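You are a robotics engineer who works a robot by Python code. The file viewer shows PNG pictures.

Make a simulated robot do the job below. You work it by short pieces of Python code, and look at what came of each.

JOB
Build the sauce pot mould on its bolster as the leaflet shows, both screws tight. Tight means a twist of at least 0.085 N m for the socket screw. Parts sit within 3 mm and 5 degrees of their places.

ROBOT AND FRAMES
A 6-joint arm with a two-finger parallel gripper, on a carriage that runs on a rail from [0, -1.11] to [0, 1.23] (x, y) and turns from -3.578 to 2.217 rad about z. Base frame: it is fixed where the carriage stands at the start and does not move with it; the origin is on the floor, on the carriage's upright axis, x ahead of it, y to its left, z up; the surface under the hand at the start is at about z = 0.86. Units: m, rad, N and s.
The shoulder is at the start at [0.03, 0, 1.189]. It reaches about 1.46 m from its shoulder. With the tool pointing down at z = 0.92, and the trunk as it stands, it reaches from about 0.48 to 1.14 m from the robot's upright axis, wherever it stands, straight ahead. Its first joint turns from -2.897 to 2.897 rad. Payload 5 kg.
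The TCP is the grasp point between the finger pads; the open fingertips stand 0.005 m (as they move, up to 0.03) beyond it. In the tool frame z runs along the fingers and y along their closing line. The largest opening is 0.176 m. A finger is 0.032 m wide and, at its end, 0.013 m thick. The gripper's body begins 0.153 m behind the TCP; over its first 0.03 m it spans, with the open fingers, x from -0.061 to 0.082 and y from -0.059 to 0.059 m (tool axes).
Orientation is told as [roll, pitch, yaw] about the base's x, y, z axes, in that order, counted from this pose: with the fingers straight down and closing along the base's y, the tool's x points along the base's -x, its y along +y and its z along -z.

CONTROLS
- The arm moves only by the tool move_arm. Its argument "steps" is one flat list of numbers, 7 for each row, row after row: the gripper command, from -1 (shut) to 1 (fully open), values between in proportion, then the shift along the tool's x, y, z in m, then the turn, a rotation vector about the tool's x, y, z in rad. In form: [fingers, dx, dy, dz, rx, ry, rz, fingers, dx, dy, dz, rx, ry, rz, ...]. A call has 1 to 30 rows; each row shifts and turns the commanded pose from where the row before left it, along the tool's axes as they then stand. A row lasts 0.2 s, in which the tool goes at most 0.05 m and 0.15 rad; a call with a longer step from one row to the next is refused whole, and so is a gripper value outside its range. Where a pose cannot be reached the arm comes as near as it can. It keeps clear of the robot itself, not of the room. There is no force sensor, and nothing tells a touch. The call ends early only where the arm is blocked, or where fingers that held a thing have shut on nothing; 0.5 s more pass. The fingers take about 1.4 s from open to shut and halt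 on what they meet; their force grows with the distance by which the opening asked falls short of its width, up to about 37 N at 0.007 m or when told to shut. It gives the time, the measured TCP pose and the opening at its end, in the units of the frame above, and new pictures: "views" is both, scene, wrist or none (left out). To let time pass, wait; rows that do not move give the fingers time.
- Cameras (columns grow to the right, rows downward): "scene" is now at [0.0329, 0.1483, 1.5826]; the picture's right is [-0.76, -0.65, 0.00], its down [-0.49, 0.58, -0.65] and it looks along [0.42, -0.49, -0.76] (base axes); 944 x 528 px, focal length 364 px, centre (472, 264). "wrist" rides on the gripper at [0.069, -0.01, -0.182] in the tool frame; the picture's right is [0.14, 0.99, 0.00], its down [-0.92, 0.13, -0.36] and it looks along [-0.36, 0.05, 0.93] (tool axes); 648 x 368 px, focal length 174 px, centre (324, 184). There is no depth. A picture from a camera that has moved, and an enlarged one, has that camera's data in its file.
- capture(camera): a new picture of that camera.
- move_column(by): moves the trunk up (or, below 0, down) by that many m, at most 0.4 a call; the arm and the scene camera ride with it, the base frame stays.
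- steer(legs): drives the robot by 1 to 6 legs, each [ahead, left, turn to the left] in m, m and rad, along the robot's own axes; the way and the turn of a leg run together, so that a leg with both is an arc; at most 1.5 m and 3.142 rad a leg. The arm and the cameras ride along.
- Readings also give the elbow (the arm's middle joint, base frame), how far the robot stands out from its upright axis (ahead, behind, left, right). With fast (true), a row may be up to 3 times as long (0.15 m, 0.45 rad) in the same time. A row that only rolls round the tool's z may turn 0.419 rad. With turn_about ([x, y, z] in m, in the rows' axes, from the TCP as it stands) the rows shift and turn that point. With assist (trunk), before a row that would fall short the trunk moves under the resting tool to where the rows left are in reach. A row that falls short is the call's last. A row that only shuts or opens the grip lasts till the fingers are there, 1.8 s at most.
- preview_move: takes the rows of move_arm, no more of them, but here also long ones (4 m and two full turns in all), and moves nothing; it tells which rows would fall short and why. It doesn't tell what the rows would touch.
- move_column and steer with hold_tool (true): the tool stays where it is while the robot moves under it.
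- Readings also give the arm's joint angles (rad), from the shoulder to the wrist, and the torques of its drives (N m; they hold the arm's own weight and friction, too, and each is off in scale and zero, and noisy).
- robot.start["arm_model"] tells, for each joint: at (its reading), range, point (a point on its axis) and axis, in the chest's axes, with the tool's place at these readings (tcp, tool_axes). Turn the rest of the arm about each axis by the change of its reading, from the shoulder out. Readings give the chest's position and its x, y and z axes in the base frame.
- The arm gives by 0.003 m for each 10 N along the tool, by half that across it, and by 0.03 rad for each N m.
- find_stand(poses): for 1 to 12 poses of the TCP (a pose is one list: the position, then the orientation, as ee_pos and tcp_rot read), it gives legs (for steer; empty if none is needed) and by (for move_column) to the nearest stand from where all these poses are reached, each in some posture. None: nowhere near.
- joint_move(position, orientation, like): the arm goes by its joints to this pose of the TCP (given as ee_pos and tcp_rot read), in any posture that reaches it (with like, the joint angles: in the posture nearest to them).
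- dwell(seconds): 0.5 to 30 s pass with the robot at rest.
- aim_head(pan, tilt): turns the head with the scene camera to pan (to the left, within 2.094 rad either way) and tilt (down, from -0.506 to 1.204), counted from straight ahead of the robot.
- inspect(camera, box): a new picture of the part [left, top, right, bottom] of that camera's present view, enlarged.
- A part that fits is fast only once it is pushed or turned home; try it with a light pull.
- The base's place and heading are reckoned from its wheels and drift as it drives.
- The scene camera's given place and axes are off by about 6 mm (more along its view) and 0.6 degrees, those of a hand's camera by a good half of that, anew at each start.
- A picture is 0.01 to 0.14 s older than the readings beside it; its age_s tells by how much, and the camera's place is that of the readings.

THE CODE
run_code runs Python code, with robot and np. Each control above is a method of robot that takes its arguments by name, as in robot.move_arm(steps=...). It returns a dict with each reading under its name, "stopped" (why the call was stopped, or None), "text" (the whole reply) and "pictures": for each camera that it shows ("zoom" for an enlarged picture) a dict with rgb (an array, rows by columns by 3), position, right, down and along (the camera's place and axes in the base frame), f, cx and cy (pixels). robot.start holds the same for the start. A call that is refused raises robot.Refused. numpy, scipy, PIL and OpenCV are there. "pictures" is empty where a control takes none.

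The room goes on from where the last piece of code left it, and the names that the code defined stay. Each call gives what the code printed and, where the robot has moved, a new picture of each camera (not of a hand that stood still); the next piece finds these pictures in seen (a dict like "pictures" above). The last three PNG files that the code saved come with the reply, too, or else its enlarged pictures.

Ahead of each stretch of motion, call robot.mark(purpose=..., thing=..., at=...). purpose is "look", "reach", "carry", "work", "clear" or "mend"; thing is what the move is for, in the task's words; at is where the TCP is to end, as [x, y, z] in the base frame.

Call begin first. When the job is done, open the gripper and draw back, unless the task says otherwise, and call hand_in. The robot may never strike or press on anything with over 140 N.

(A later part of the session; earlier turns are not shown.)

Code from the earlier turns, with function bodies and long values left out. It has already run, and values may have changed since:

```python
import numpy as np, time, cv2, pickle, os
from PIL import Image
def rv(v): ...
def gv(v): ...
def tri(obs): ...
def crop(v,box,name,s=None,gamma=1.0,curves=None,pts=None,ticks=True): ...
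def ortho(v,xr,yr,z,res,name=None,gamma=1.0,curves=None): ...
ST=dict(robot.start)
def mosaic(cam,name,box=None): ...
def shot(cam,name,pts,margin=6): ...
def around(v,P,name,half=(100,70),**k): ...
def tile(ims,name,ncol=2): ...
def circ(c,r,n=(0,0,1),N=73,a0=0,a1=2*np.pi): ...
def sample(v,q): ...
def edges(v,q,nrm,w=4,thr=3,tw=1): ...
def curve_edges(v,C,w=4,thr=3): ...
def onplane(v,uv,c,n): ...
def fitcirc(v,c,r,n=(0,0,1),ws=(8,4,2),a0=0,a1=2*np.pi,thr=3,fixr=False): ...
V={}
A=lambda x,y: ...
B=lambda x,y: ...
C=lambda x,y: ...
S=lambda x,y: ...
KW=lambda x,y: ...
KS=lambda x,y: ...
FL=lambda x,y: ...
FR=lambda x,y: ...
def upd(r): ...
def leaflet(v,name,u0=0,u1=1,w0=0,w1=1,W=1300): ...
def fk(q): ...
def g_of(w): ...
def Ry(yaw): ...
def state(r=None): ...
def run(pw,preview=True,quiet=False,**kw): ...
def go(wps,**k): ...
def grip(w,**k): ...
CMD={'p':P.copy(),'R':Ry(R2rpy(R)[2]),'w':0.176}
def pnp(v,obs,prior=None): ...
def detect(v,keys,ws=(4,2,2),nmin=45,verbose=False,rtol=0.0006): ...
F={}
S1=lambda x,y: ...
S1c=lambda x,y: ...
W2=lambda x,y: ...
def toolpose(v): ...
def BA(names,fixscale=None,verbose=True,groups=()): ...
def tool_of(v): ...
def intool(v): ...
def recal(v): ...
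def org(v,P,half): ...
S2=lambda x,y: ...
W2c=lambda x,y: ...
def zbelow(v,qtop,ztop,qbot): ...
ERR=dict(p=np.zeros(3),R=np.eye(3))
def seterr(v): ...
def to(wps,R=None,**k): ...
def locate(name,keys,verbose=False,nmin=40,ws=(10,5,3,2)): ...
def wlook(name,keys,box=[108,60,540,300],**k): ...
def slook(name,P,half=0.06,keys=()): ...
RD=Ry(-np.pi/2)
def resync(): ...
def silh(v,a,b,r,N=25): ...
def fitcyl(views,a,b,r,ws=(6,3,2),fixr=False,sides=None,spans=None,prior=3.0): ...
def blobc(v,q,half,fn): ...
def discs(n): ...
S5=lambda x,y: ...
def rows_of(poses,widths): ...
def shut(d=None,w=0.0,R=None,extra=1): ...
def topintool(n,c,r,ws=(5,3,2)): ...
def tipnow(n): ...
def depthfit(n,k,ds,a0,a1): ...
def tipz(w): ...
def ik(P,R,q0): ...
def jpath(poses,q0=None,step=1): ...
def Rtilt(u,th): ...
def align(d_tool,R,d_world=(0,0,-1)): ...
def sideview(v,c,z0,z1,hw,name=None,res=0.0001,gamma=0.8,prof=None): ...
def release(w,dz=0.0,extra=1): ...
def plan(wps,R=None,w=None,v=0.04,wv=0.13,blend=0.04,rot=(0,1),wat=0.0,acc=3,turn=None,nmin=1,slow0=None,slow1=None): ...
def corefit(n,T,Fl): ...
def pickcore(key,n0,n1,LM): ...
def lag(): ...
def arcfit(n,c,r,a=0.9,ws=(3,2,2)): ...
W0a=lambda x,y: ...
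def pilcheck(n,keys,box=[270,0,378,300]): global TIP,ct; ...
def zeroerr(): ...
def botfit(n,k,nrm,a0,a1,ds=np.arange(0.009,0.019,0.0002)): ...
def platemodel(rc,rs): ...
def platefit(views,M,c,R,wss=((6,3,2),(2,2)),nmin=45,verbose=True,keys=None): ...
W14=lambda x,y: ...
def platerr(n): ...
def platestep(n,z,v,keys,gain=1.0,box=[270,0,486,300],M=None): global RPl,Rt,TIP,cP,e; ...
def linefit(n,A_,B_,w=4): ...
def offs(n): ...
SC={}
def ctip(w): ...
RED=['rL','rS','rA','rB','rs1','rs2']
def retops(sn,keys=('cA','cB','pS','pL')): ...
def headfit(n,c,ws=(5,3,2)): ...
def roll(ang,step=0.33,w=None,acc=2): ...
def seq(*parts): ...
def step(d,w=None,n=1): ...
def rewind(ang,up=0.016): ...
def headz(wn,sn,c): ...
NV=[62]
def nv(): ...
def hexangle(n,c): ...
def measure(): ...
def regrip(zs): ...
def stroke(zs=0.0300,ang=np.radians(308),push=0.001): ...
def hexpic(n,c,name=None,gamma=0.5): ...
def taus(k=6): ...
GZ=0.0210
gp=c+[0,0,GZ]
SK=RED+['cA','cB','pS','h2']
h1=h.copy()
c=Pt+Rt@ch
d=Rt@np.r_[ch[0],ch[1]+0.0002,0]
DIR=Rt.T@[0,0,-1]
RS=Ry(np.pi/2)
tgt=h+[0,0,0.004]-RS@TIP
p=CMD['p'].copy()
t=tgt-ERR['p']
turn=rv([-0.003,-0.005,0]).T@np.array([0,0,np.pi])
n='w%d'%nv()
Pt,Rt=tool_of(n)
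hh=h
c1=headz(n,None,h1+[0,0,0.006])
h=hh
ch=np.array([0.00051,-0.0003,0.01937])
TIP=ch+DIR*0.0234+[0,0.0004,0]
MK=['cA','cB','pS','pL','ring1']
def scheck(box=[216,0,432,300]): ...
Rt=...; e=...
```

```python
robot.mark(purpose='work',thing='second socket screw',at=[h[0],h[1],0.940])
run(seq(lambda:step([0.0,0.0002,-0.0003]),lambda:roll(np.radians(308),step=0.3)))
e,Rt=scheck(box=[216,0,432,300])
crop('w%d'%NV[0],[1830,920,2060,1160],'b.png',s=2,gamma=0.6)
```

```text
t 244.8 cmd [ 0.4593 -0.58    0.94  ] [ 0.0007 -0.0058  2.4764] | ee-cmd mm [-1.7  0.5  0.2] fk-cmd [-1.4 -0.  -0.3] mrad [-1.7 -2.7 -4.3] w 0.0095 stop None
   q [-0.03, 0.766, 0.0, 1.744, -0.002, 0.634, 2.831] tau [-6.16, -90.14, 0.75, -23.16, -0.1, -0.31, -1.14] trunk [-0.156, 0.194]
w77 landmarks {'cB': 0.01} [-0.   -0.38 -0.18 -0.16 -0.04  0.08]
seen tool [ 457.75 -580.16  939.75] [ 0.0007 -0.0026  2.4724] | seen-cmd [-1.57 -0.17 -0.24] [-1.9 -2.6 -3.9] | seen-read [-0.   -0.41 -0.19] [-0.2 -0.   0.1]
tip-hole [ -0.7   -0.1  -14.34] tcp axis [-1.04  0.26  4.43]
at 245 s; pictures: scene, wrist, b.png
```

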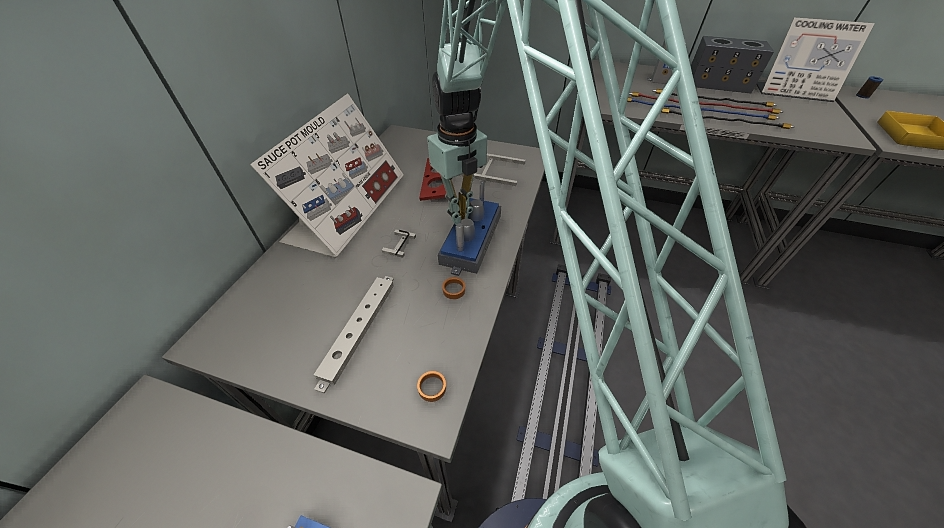

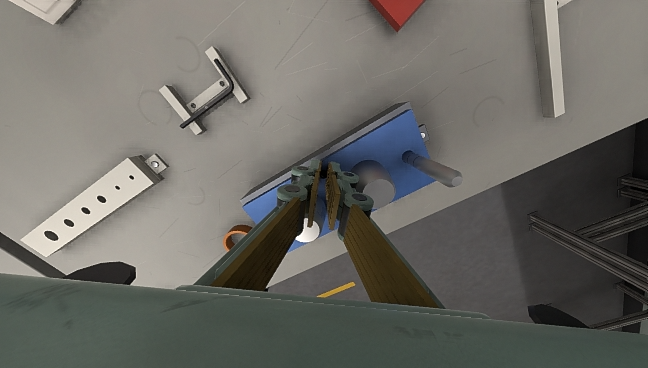

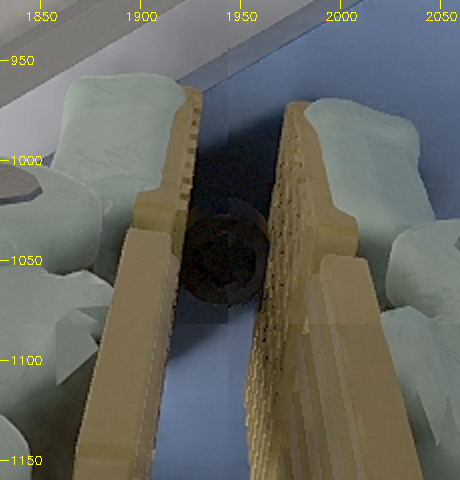

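```python
def measure():
    n=nv(); wlook('w%d'%n,MK,box=[300,0,408,300])
    c=headz('w%d'%n,None,h+[0,0,0.0075])
    return c,[hexpic('w%d'%n,c)]
def regrip(zs):
    go(h+[0.0006,-0.0001,zs+0.0009],v=0.006,acc=1.5)
    shut(extra=1)
    assert 0.008<ST['width']<0.011
rewind(np.radians(308)); c,ims=measure(); z0=c[2]
stroke(0.0305); rewind(np.radians(308)); c,im=measure(); ims+=im
tile(ims,'a.png')
```

```text
t 250.7 cmd [ 0.4593 -0.58    0.957 ] [ 0.005  -0.003   1.5688] | ee-cmd mm [ 0.4  1.7 -1.3] fk-cmd [ 0.6 -0.5 -1.9] mrad [-1.8 -7.9  5.5] w 0.0139 stop None
   q [-0.03, 0.749, 0.0, 1.738, 0.005, 0.654, -2.56] tau [-3.75, -91.65, 1.11, -23.13, -0.44, 0.15, -0.93] trunk [-0.156, 0.194]
w78 landmarks {'cA': 0.14, 'pS': 0.08, 'pL': 0.06, 'ring1': 0.06} [ 0.28 -1.31  0.42  0.39  1.03  0.33]
seen tool [ 459.89 -580.63  955.88] [-0.0019 -0.0012  1.5751] | seen-cmd [ 0.57 -0.64 -1.11] [-1.8 -6.9  6.3] | seen-read [ 0.08 -1.24  0.46] [0.4 1.  0.3]
head in tool [-0.55  1.35 37.06] 9.83 0.05 73
head top above plate, on the hole axis: 8.68 mm [-0.08 -0.01]
t 251.8 cmd [ 0.4593 -0.5805  0.9427] [ 0.005  -0.003   1.5688] | ee-cmd mm [ 1.6 -0.1 -0.7] fk-cmd [ 1.7 -1.7  0.5] mrad [-3.5 -9.   2.5] w 0.0146 stop None
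   q [-0.03, 0.764, 0.0, 1.738, 0.005, 0.637, -2.557] tau [-3.75, -92.15, 0.81, -22.79, -0.67, 0.16, -0.96] trunk [-0.156, 0.194]
t 252.7 cmd [ 0.4593 -0.5805  0.9427] [ 0.005  -0.003   1.5688] | ee-cmd mm [-0.4 -0.3 -1.2] fk-cmd [-0.1 -0.7 -1.1] mrad [-0.2 -3.2  1.5] w 0.0094 stop None
   q [-0.03, 0.766, 0.0, 1.738, 0.0, 0.641, -2.552] tau [-6.54, -93.1, 0.8, -24.99, 0.35, -0.61, -1.11] trunk [-0.156, 0.194]
t 257.4 cmd [ 0.4593 -0.5805  0.9417] [ 0.0007 -0.0058  2.4764] | ee-cmd mm [ 0.1  0.1 -0.5] fk-cmd [-1.3 -0.  -0.4] mrad [-5.  -1.4 -8.3] w 0.0084 stop None
   q [-0.031, 0.764, 0.0, 1.744, -0.007, 0.634, 2.84] tau [-4.75, -91.97, 0.51, -22.57, 0.69, -0.06, -1.43] trunk [-0.156, 0.194]
no landmarks
seen tool [ 458.71 -580.46  941.24] [ 0.0042 -0.0005  2.4684] | seen-cmd [-0.62  0.04 -0.48] [-6. -2. -8.] | seen-read [ 0. -0. -0.] [0. 0. 0.]
t 263.1 cmd [ 0.4593 -0.5805  0.9587] [ 0.005  -0.003   1.5688] | ee-cmd mm [ 0.2  0.8 -0.1] fk-cmd [ 0.7 -0.9 -0.4] mrad [-0.8 -5.8  2.1] w 0.0135 stop None
   q [-0.03, 0.747, 0.0, 1.733, 0.003, 0.663, -2.555] tau [-4.71, -90.32, 0.8, -23.59, -0.64, 0.09, -0.94] trunk [-0.156, 0.194]
w80 landmarks {'cA': 0.17, 'pS': 0.05, 'pL': 0.11, 'ring1': 0.09} [-0.35 -0.47 -0.03  0.58  0.81 -1.84]
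seen tool [ 459.41 -580.91  958.49] [ 0.0005 -0.0033  1.5691] | seen-cmd [ 0.08 -0.41 -0.22] [ 0.3 -4.5  0.3] | seen-read [-0.37 -0.35  0.02] [ 0.6  0.8 -1.8]
head in tool [-0.5   0.73 39.68] 9.74 0.06 73
head top above plate, on the hole axis: 7.93 mm [-0.06 -0.01]
at 263 s; pictures: scene, wrist, a.png
```

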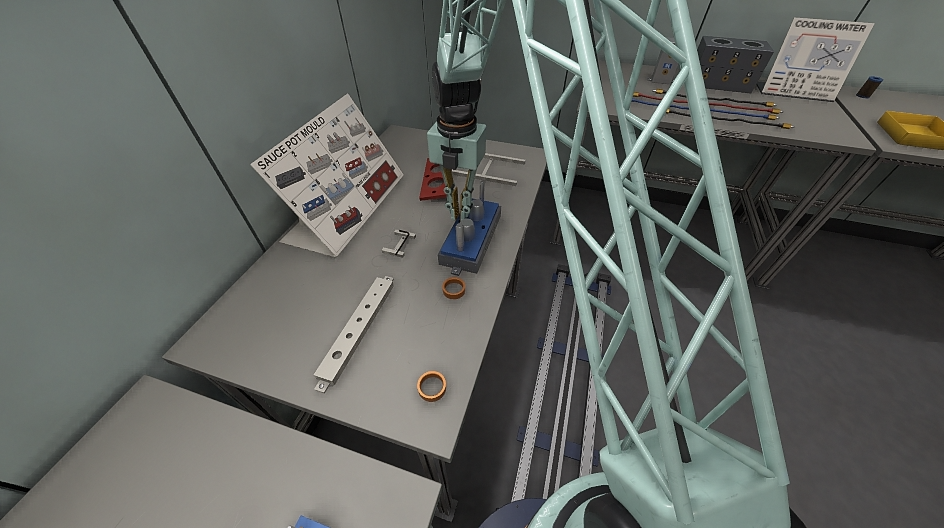

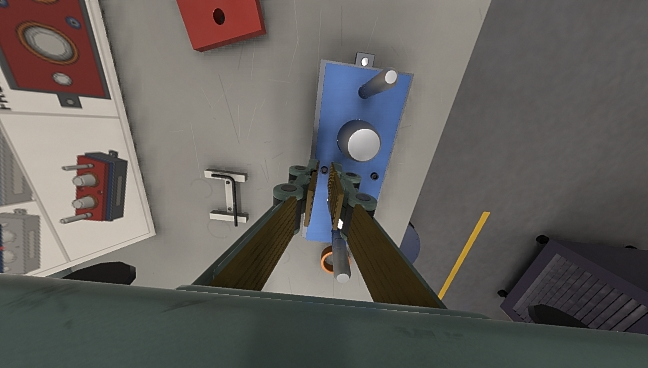

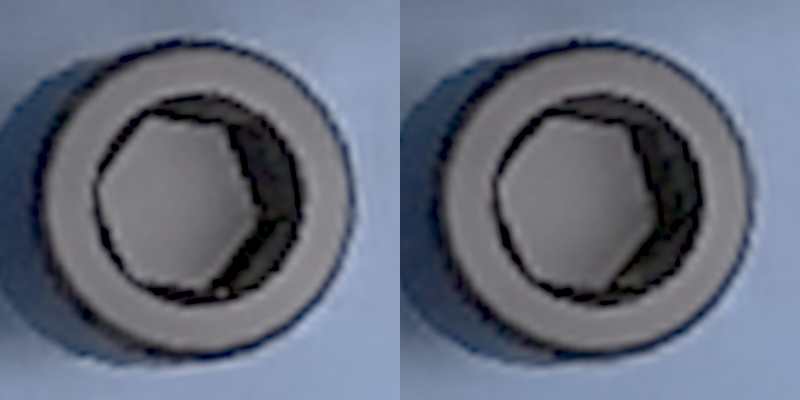

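```python
def regrip(zs):
    go(h+[0.0002,0.0003,zs+0.0006],v=0.006,acc=1.5)
    shut(extra=1)
    assert 0.008<ST['width']<0.011
def stroke(zs=0.0300,ang=np.radians(308),push=0.001):
    regrip(zs)
    run(seq(lambda:step([0,0,-push]),lambda:roll(ang,step=0.3)))
ims=[]
for zs in (0.0300,0.0297):
    stroke(zs); rewind(np.radians(308)); c,im=measure(); ims+=im
tile(ims,'a.png')
```

```text
t 264.5 cmd [ 0.4589 -0.5801  0.9419] [ 0.005  -0.003   1.5688] | ee-cmd mm [ 1.4 -0.6  0.3] fk-cmd [ 0.8 -0.8 -0.3] mrad [ 0.8 -4.7 -0.9] w 0.0135 stop None
   q [-0.03, 0.766, 0.0, 1.738, 0.003, 0.641, -2.552] tau [-4.1, -93.14, 0.89, -22.9, -0.7, 0.15, -0.92] trunk [-0.156, 0.194]
t 265.4 cmd [ 0.4589 -0.5801  0.9419] [ 0.005  -0.003   1.5688] | ee-cmd mm [-1.  -0.6 -0.8] fk-cmd [ 0.3 -0.4 -0.6] mrad [-5.  -5.  -1.9] w 0.0098 stop None
   q [-0.031, 0.764, 0.0, 1.744, -0.002, 0.632, -2.546] tau [-6.89, -95.23, 0.73, -23.9, 0.63, -0.12, -1.0] trunk [-0.156, 0.194]
t 270.0 cmd [ 0.4589 -0.5801  0.9409] [ 0.0007 -0.0058  2.4764] | ee-cmd mm [-0.   1.  -1.2] fk-cmd [-0.4 -0.1 -2.2] mrad [-0.2 -3.2 -1.9] w 0.0098 stop None
   q [-0.03, 0.768, 0.0, 1.742, 0.0, 0.635, 2.827] tau [-6.74, -95.21, 0.95, -24.97, 0.47, -0.16, -1.04] trunk [-0.156, 0.194]
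t 275.8 cmd [ 0.4589 -0.5801  0.9579] [ 0.005  -0.003   1.5688] | ee-cmd mm [0.3 0.1 0.5] fk-cmd [ 0.5  0.7 -0.9] mrad [ 0.5 -4.2  3.9] w 0.0144 stop None
   q [-0.031, 0.747, 0.0, 1.737, 0.002, 0.661, -2.555] tau [-3.78, -90.91, 0.22, -22.87, -0.38, -0.02, -1.04] trunk [-0.156, 0.194]
w81 landmarks {'cA': 0.15, 'pS': 0.08, 'pL': 0.04, 'ring1': 0.02} [ 0.08 -0.71  0.26  0.14  0.66  0.02]
seen tool [ 459.27 -580.38  958.01] [ 0.0015 -0.0029  1.5725] | seen-cmd [ 0.34 -0.28  0.09] [-0.1 -3.5  3.7] | seen-read [-0.03 -0.69  0.28] [0.1 0.7 0. ]
head in tool [ 0.28  0.53 39.19] 9.72 0.09 73
head top above plate, on the hole axis: 7.04 mm [-0.07 -0.01]
t 277.0 cmd [ 0.4589 -0.5801  0.9416] [ 0.005  -0.003   1.5688] | ee-cmd mm [ 0.3  0.2 -0.5] fk-cmd [ 0.6 -0.9 -0.7] mrad [-1.2 -5.3 -2.1] w 0.0144 stop None
   q [-0.03, 0.766, 0.0, 1.74, 0.002, 0.637, -2.55] tau [-4.41, -92.48, 0.64, -22.45, -0.63, 0.24, -0.92] trunk [-0.156, 0.194]
t 277.9 cmd [ 0.4589 -0.5801  0.9416] [ 0.005  -0.003   1.5688] | ee-cmd mm [-0.   0.6  0.9] fk-cmd [-0.1 -0.6 -0.7] mrad [-0.2 -3.2 -2.5] w 0.0096 stop None
   q [-0.03, 0.766, 0.0, 1.74, 0.0, 0.639, -2.548] tau [-5.62, -93.38, 0.94, -23.84, -0.3, -0.31, -0.93] trunk [-0.156, 0.194]
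t 282.6 cmd [ 0.4589 -0.5801  0.9406] [ 0.0007 -0.0058  2.4764] | ee-cmd mm [-0.4  0.4  1.6] fk-cmd [ 0.4 -0.3  0.3] mrad [-4.2 -8.  -4.3] w 0.0084 stop None
   q [-0.03, 0.764, 0.0, 1.745, 0.003, 0.63, 2.827] tau [-8.16, -91.9, 0.26, -23.65, -0.09, -0.29, -0.67] trunk [-0.156, 0.194]
t 288.4 cmd [ 0.4589 -0.5801  0.9576] [ 0.005  -0.003   1.5688] | ee-cmd mm [1.5 0.5 0.4] fk-cmd [ 0.8 -0.4  0.1] mrad [-6.  -7.1  2.5] w 0.0135 stop None
   q [-0.031, 0.745, 0.0, 1.74, 0.0, 0.653, -2.552] tau [-3.44, -89.84, 0.81, -22.82, -0.68, -0.14, -0.79] trunk [-0.156, 0.194]
w82 landmarks {'cA': 0.19, 'pS': 0.07, 'pL': 0.1, 'ring1': 0.03} [-0.3  -0.07  0.11  0.17  1.19 -1.06]
seen tool [ 459.6  -580.09  957.97] [-0.0011  0.0028  1.5701] | seen-cmd [0.67 0.01 0.35] [-5.8 -6.1  1.3] | seen-read [-0.44 -0.03  0.13] [ 0.2  1.2 -1.1]
head in tool [ 0.59  0.91 39.15] 9.7 0.07 73
head top above plate, on the hole axis: 6.22 mm [-0.05 -0.01]
at 288 s; pictures: scene, wrist, a.png
```

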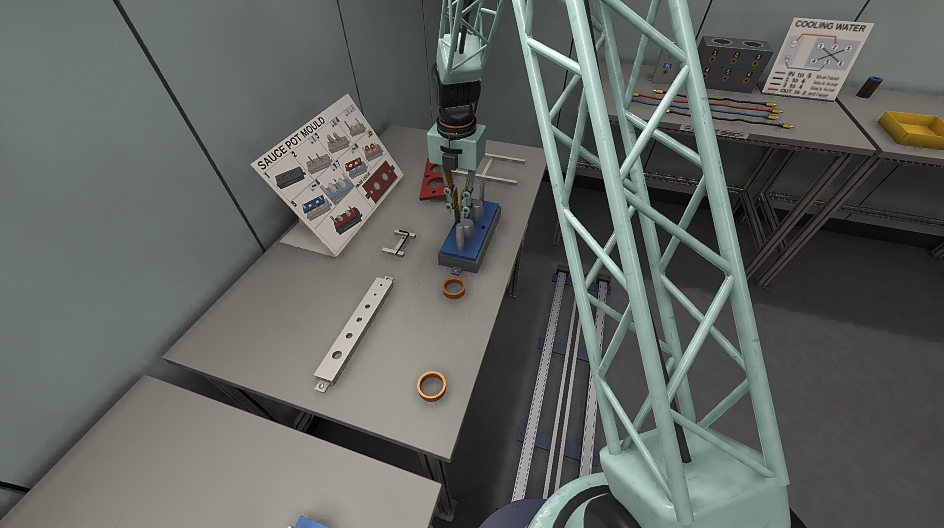

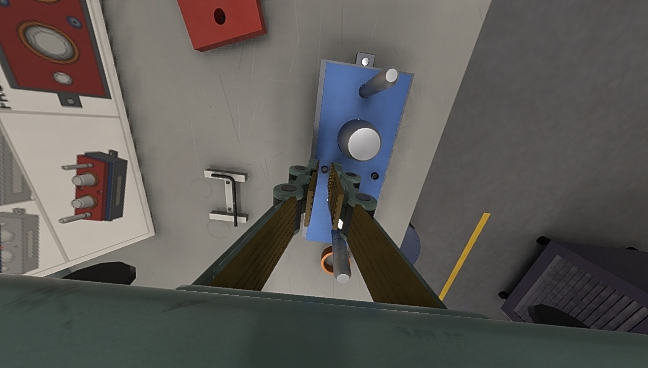

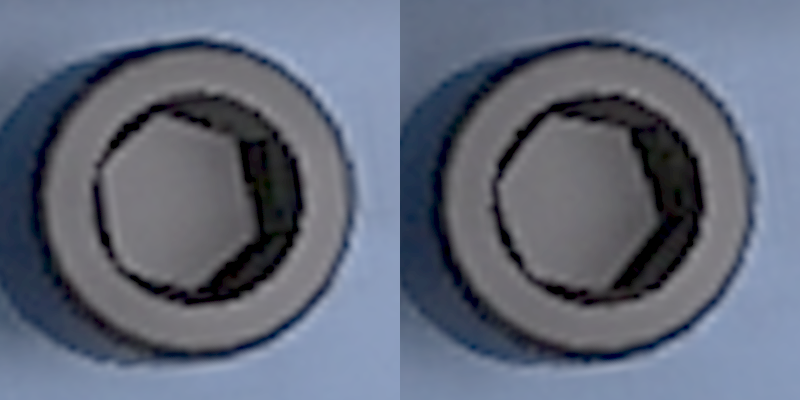

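```python
c0=c.copy()
regrip(0.0288)
run(seq(lambda:step([0,0,-0.0004]),lambda:roll(np.pi,step=0.22,acc=3)))
n='w%d'%nv(); wlook(n,MK+RED,box=[216,0,540,300])
Pt,Rt=tool_of(n); c1=h+[0,0,0.0061]
tile([hexpic('w82',c0),hexpic(n,c1)],'a.png')
ortho('w70',[0.575,0.655],[-0.55,-0.435],0.874,0.0001,'b.png',gamma=0.5)
KP=np.array([0.598,-0.447,0.874]); KS_=np.array([0.632,-0.535,0.874])
tile([around(v,P,None,half=(35,35),s=5,gamma=0.45) for P in (KP,KS_) for v in ('w70','w54','w5','w14')],'c.png',4)
```

```text
t 289.7 cmd [ 0.4589 -0.5801  0.9407] [ 0.005  -0.003   1.5688] | ee-cmd mm [ 2.   0.5 -0.7] fk-cmd [ 0.3  0.2 -1. ] mrad [-2.7 -4.8  2.5] w 0.0135 stop None
   q [-0.031, 0.766, 0.0, 1.744, 0.0, 0.632, -2.552] tau [-3.97, -93.3, 0.36, -23.08, -0.6, -0.01, -0.98] trunk [-0.156, 0.194]
t 290.7 cmd [ 0.4589 -0.5801  0.9407] [ 0.005  -0.003   1.5688] | ee-cmd mm [-0.5  1.1  1.2] fk-cmd [-0.4  0.6 -1. ] mrad [-1.7 -2.7  0.1] w 0.0083 stop None
   q [-0.031, 0.766, 0.0, 1.744, -0.002, 0.634, -2.548] tau [-6.54, -92.77, 1.02, -23.49, 0.12, -0.48, -0.86] trunk [-0.156, 0.194]
t 294.8 cmd [ 0.4589 -0.5801  0.9403] [-0.005   0.003  -1.5728] | ee-cmd mm [-0.  -0.3  1.6] fk-cmd [-0.9 -1.   0.2] mrad [-11.4  -4.4  -2.6] w 0.0083 stop None
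   q [-0.031, 0.763, 0.0, 1.749, -0.009, 0.623, 0.602] tau [-7.17, -88.08, 0.91, -20.45, 1.26, 0.62, -1.24] trunk [-0.156, 0.194]
w83 landmarks {'cB': 0.32, 'pS': 0.15, 'pL': 0.11} [ 0.63  0.16 -0.26 -0.1   1.61  1.83]
seen tool [ 458.93 -580.59  940.93] [-0.0017 -0.0081 -1.5738] | seen-cmd [-0.   -0.5   0.62] [-11.1  -3.3  -1. ] | seen-read [ 0.47  0.16 -0.27] [-0.1  1.6  1.8]
at 295 s; pictures: scene, wrist, a.png, b.png, c.png
```

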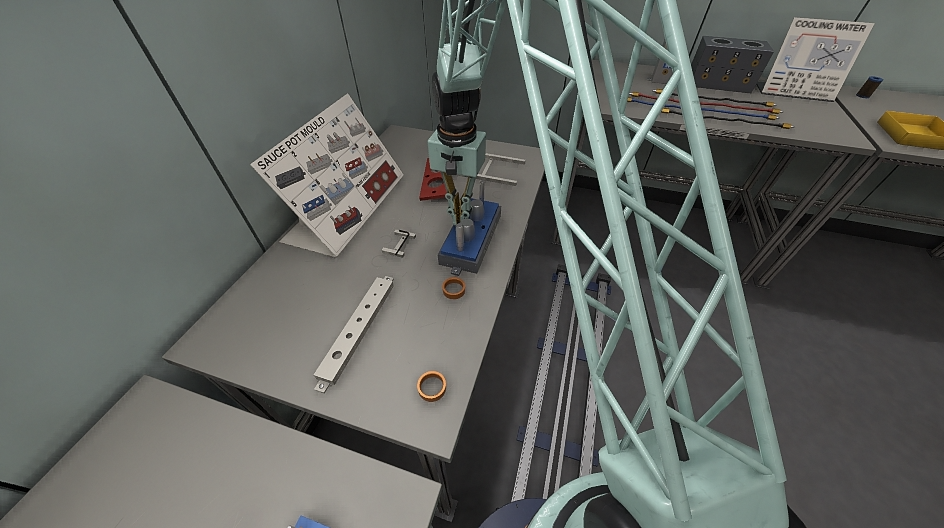

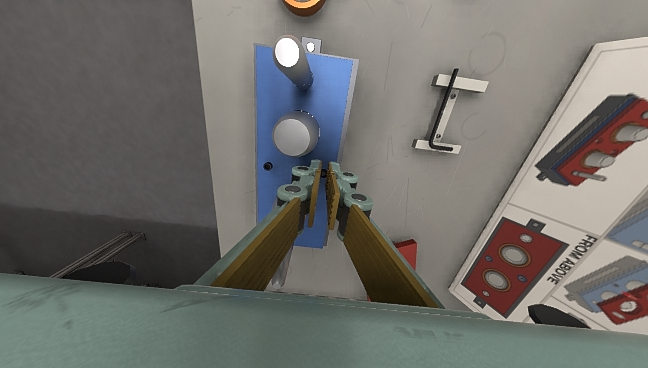

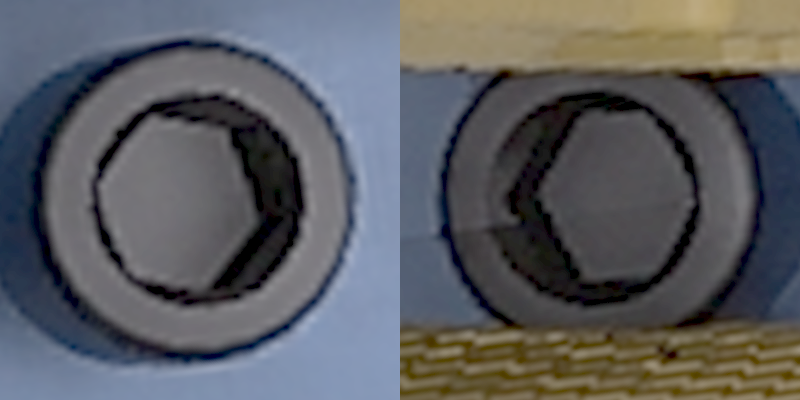

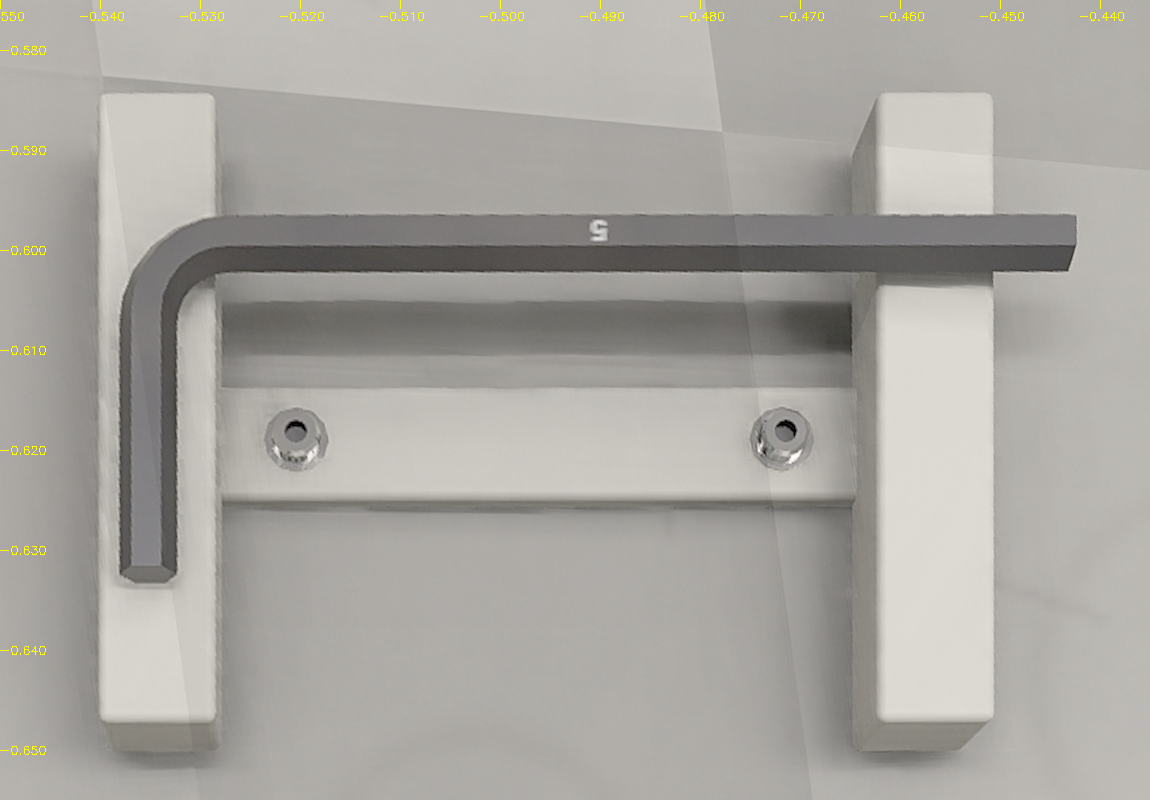

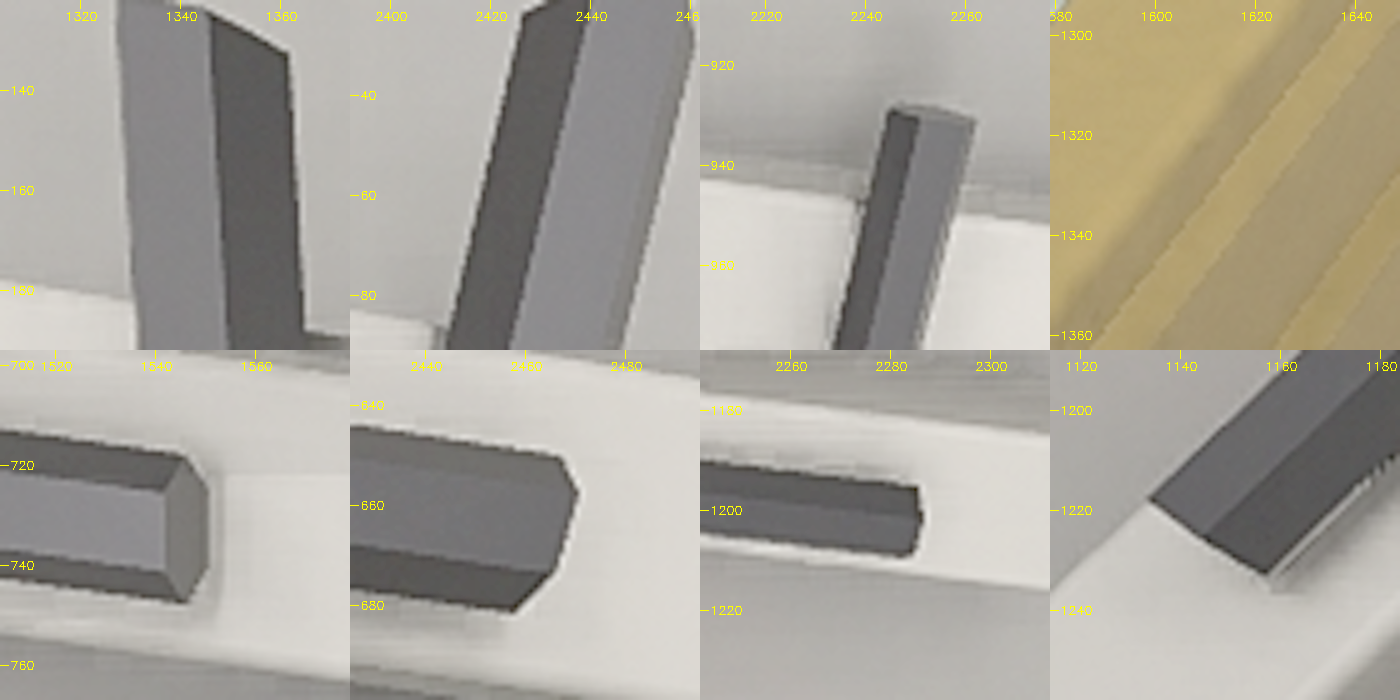

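```python
for n,ks in (('w5',['pilL','rh1','rh2','ring1','sh1']),('w9',['pilS','pilL','th1','ring1']),('w22',None),('w27',None)):
    if ks: recal(V[n]); locate(n,ks)
ims=[ortho(n,[0.575,0.655],[-0.55,-0.435],0.8763,0.0002,'x.png',gamma=0.5) for n in ('w9','w22','w27','w54','w0','s47')]
os.remove('x.png'); tile(ims,'a.png',2)
ims=[ortho(n,[0.595,0.635],[-0.54,-0.45],0.8665,0.00015,'x.png',gamma=0.7) for n in ('w9','w22','w70','w54','w0','s47')]
os.remove('x.png'); tile(ims,'b.png',2)
```

```text
w5 landmarks {'pilL': 0.13, 'rh1': 0.1, 'rh2': 0.12, 'ring1': 0.29, 'sh1': 0.28} [ 0.38  0.05  0.46 -3.56  0.32  0.74]
w9 landmarks {'pilS': 0.04, 'pilL': 0.04, 'th1': 0.07, 'ring1': 0.02} [-0.19 -0.19  0.35  0.16  0.16 -0.44]
at 295 s; pictures: a.png, b.png
```

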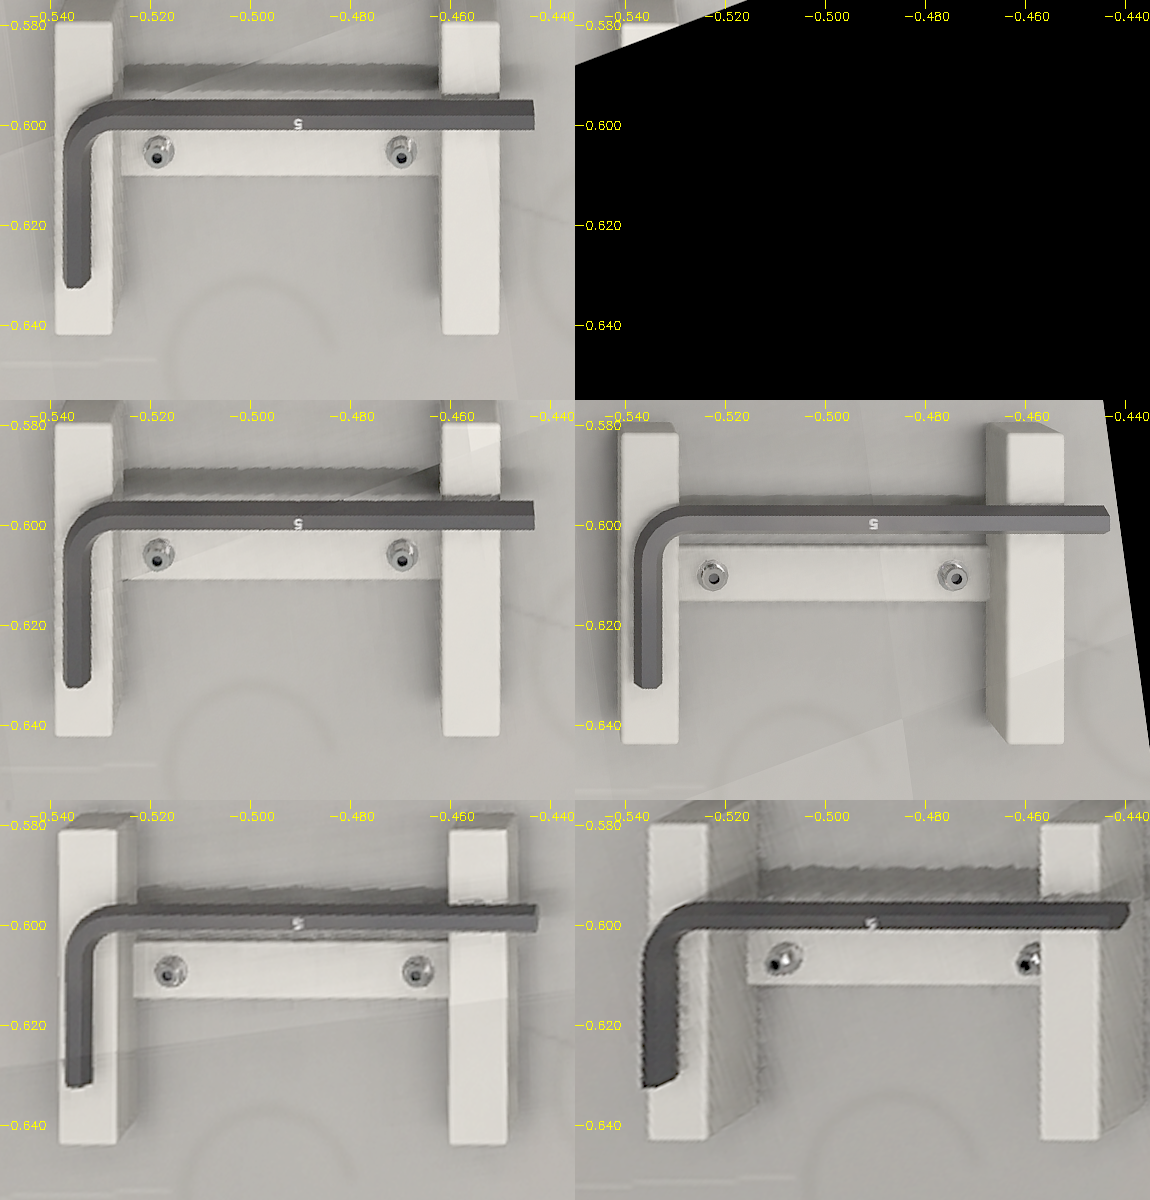

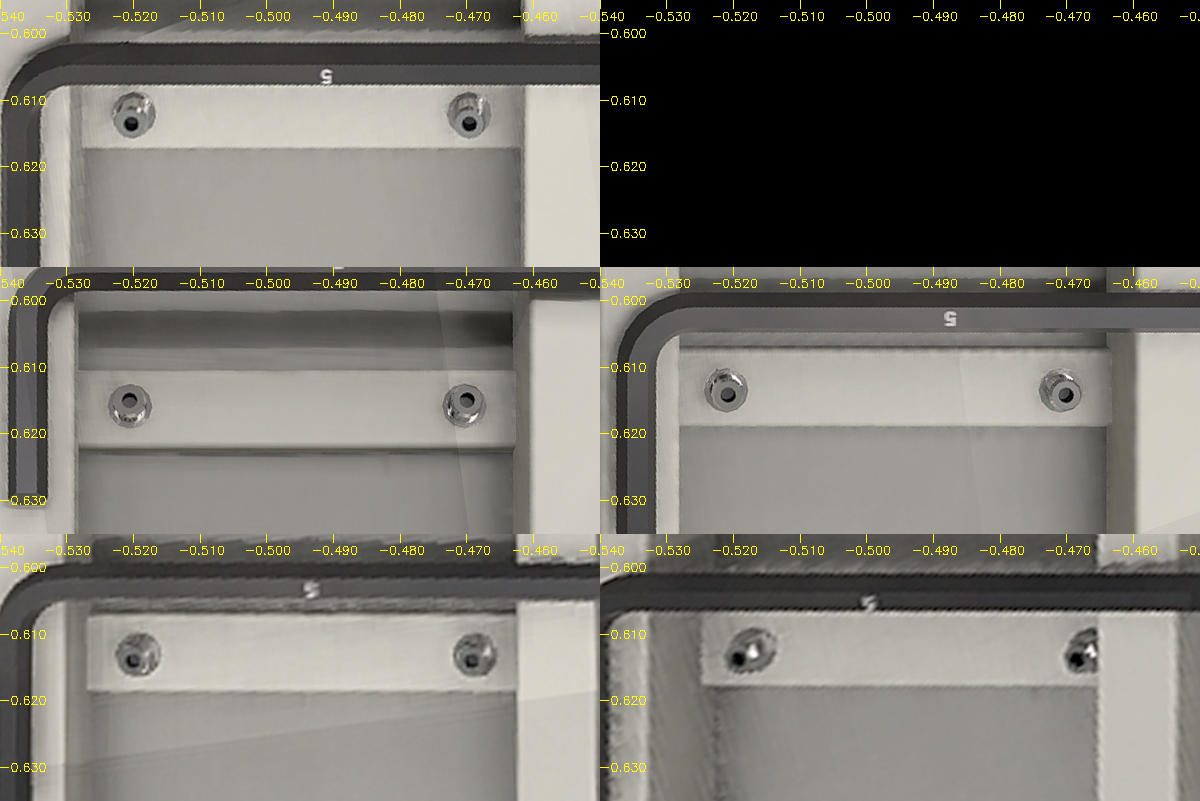

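```python
import glob,os
import inspect as _i
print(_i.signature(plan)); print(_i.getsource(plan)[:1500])
p=robot.capture(camera='scene')['pictures']['scene']; Image.fromarray(p['rgb']).resize((1888,1056),Image.LANCZOS).save('a.png')
p=robot.capture(camera='wrist')['pictures']['wrist']; Image.fromarray(p['rgb']).resize((1296,736),Image.LANCZOS).save('b.png')
print(sorted(glob.glob('*.png')))
print([(k,V[k]['cam'],V[k]['t']) for k in V])
```

```text
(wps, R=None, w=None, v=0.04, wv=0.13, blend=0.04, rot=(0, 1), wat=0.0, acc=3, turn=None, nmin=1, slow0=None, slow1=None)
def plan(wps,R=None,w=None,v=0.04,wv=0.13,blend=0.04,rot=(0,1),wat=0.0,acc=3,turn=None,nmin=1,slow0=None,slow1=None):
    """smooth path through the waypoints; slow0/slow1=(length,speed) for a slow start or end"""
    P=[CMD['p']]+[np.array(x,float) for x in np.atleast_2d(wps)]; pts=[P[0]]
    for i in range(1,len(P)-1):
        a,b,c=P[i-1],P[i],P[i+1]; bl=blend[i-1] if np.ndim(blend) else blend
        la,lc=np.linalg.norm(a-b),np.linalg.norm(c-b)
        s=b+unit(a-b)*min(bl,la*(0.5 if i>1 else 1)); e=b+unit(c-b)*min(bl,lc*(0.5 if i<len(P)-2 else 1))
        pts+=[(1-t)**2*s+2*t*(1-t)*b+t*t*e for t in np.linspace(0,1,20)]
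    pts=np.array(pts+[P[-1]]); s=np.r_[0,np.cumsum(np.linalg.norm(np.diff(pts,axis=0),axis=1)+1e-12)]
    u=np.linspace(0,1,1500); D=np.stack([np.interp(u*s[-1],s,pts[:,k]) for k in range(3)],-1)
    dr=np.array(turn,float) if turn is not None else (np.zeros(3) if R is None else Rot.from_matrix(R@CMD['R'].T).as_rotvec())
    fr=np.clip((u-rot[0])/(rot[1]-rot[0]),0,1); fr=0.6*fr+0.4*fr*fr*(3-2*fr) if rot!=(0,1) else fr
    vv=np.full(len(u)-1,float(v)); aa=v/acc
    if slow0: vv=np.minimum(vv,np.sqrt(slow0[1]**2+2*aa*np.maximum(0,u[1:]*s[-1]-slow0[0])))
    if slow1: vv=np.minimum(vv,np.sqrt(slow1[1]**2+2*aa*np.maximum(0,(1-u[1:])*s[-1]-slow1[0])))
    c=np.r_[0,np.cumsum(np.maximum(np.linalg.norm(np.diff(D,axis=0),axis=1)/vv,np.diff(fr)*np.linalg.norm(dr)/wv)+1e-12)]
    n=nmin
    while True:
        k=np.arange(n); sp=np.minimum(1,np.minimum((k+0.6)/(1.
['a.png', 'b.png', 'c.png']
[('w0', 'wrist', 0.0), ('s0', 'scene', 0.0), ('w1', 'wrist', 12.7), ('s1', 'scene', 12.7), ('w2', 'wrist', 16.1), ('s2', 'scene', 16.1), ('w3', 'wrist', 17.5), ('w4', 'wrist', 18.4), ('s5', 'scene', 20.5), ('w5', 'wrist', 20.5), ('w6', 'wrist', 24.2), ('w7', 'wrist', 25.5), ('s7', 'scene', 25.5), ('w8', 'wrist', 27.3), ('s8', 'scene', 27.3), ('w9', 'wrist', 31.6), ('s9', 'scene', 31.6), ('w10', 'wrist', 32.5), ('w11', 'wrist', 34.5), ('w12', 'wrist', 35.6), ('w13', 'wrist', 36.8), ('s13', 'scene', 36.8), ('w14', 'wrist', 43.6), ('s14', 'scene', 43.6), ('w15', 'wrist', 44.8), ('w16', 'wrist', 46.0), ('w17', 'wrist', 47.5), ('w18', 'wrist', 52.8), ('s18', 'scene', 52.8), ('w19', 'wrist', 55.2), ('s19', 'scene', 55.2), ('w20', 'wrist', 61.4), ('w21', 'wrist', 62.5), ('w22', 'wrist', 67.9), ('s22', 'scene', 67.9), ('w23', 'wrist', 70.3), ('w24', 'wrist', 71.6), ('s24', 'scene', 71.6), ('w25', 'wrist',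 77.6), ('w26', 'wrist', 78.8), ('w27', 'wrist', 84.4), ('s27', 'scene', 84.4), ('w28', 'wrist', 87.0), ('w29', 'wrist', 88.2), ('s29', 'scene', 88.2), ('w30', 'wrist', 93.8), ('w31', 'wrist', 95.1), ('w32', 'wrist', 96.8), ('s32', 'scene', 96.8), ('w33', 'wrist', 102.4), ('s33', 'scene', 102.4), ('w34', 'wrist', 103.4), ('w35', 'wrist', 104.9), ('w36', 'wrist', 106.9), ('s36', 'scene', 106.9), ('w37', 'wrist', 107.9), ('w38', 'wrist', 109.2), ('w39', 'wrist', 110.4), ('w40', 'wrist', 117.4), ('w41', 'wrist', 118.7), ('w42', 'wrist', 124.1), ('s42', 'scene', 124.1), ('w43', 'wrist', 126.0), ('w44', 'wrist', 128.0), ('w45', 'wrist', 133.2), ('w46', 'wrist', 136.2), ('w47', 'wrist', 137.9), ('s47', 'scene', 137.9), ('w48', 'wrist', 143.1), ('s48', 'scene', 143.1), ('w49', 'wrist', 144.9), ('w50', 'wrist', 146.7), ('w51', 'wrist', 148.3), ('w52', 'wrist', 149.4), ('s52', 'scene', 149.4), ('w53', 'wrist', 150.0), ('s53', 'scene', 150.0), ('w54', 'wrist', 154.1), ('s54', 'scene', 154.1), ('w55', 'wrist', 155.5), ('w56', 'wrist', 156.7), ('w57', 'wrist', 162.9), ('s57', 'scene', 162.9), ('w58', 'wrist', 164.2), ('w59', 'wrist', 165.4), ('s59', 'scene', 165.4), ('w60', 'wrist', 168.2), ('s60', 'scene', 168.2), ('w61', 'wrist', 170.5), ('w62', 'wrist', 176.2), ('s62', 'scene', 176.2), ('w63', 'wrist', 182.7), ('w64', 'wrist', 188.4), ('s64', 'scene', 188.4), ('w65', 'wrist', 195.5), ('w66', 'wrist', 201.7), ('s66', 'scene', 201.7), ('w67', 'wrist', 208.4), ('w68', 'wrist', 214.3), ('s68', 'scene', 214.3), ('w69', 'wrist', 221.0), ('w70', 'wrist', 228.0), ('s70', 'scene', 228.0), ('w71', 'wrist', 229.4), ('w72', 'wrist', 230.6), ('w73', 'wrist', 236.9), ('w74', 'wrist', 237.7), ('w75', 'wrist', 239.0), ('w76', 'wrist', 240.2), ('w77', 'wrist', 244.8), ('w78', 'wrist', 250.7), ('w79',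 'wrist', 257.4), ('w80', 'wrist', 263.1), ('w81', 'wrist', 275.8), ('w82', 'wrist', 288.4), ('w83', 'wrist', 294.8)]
at 295 s; pictures: a.png, b.png
```

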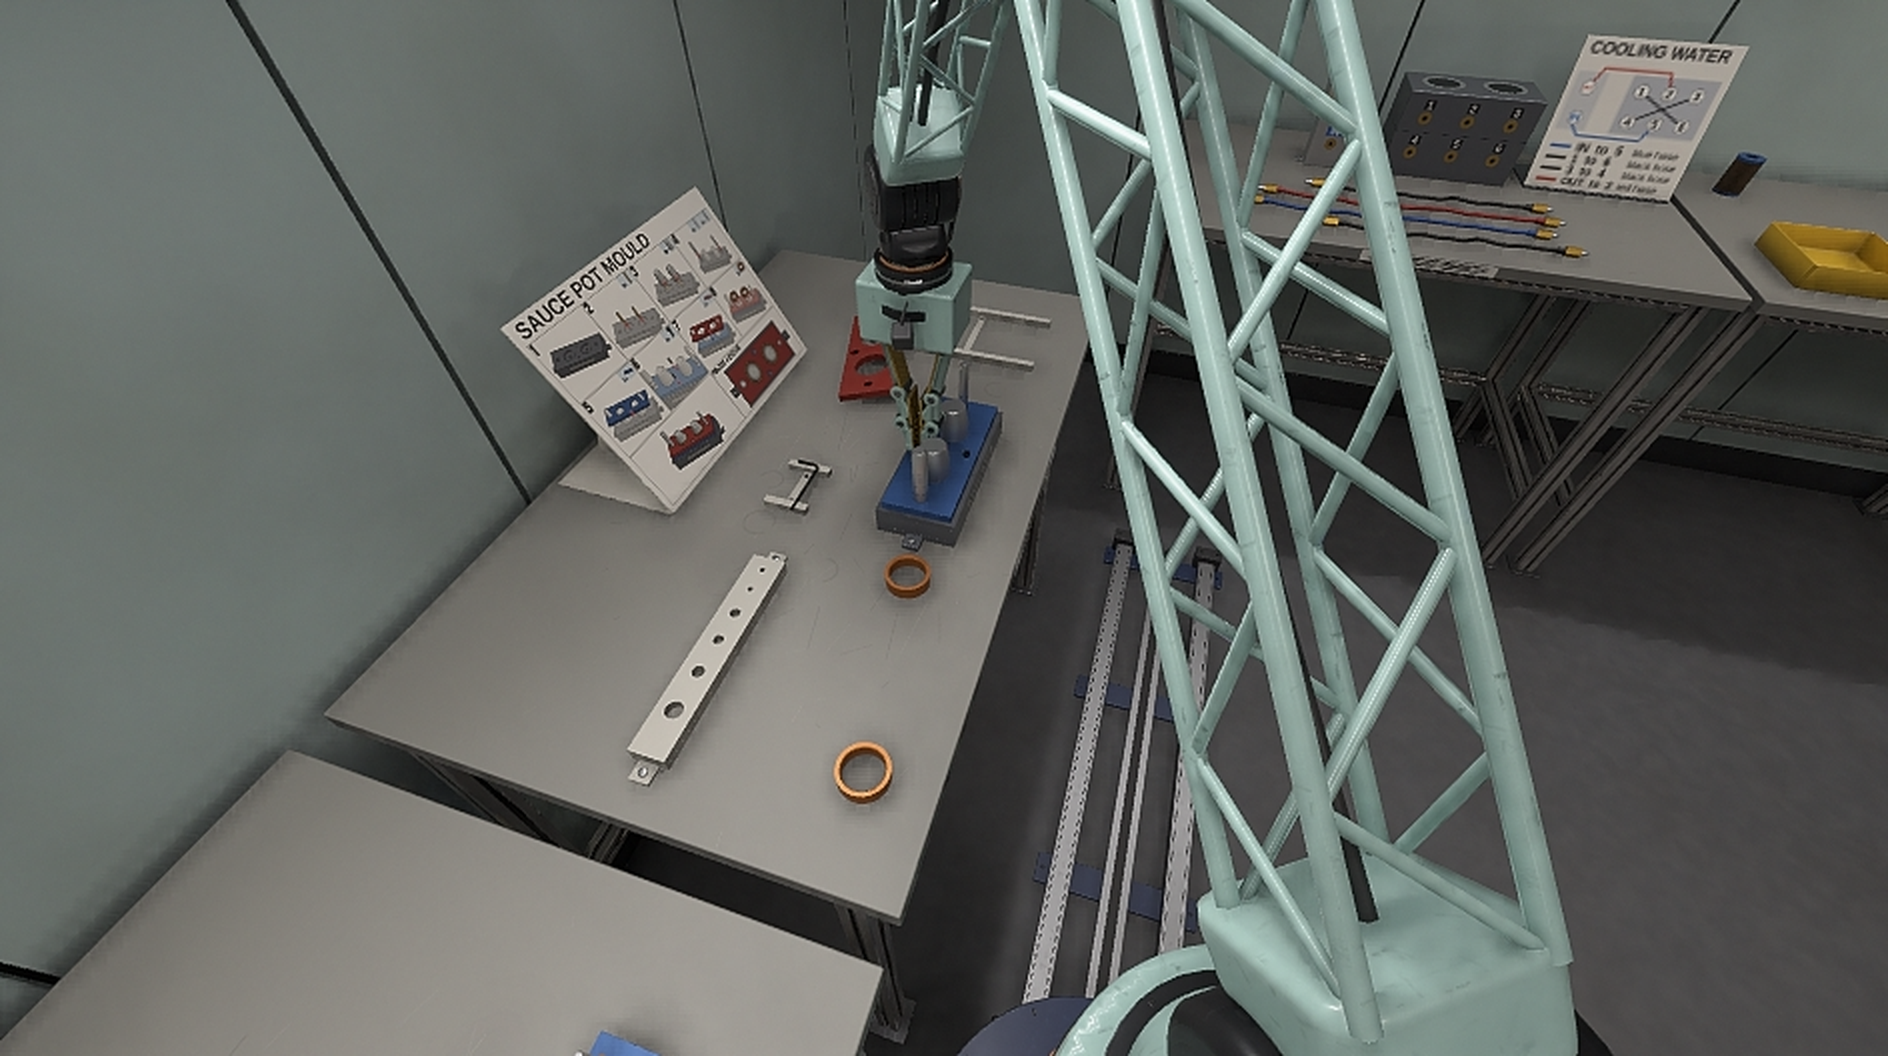

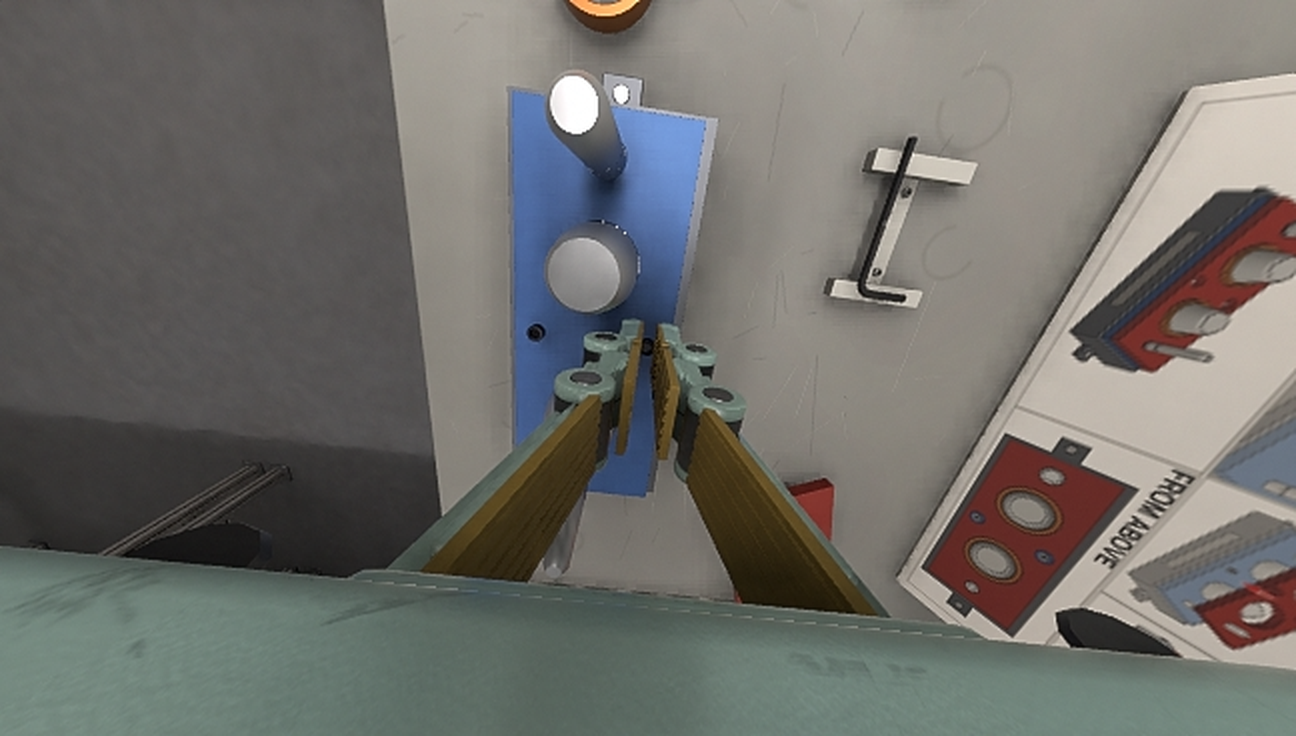

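```python
mosaic('scene','s83',[240,80,552,300])
crop('s83',[245*6,90*6,410*6,260*6],'a.png',s=1.2,ticks=False)
mosaic('wrist','w83',[380,50,500,170])
ortho('w83',[0.57,0.66],[-0.56,-0.43],0.8735,0.00012,'b.png',gamma=0.6)
ortho('s83',[0.57,0.66],[-0.56,-0.43],0.8735,0.00012,'c.png',gamma=0.6)
print(ERR,CMD)
```

```text
{'p': array([-0.    , -0.0005,  0.0006]), 'R': array([[ 1.    ,  0.001 , -0.0033],
       [-0.0009,  0.9999,  0.0111],
       [ 0.0033, -0.0111,  0.9999]])} {'p': array([ 0.4589, -0.5801,  0.9403]), 'R': array([[ 0.002,  1.   , -0.005],
       [ 1.   , -0.002,  0.003],
       [ 0.003, -0.005, -1.   ]]), 'w': 0.0}
at 295 s; pictures: a.png, b.png, c.png
```

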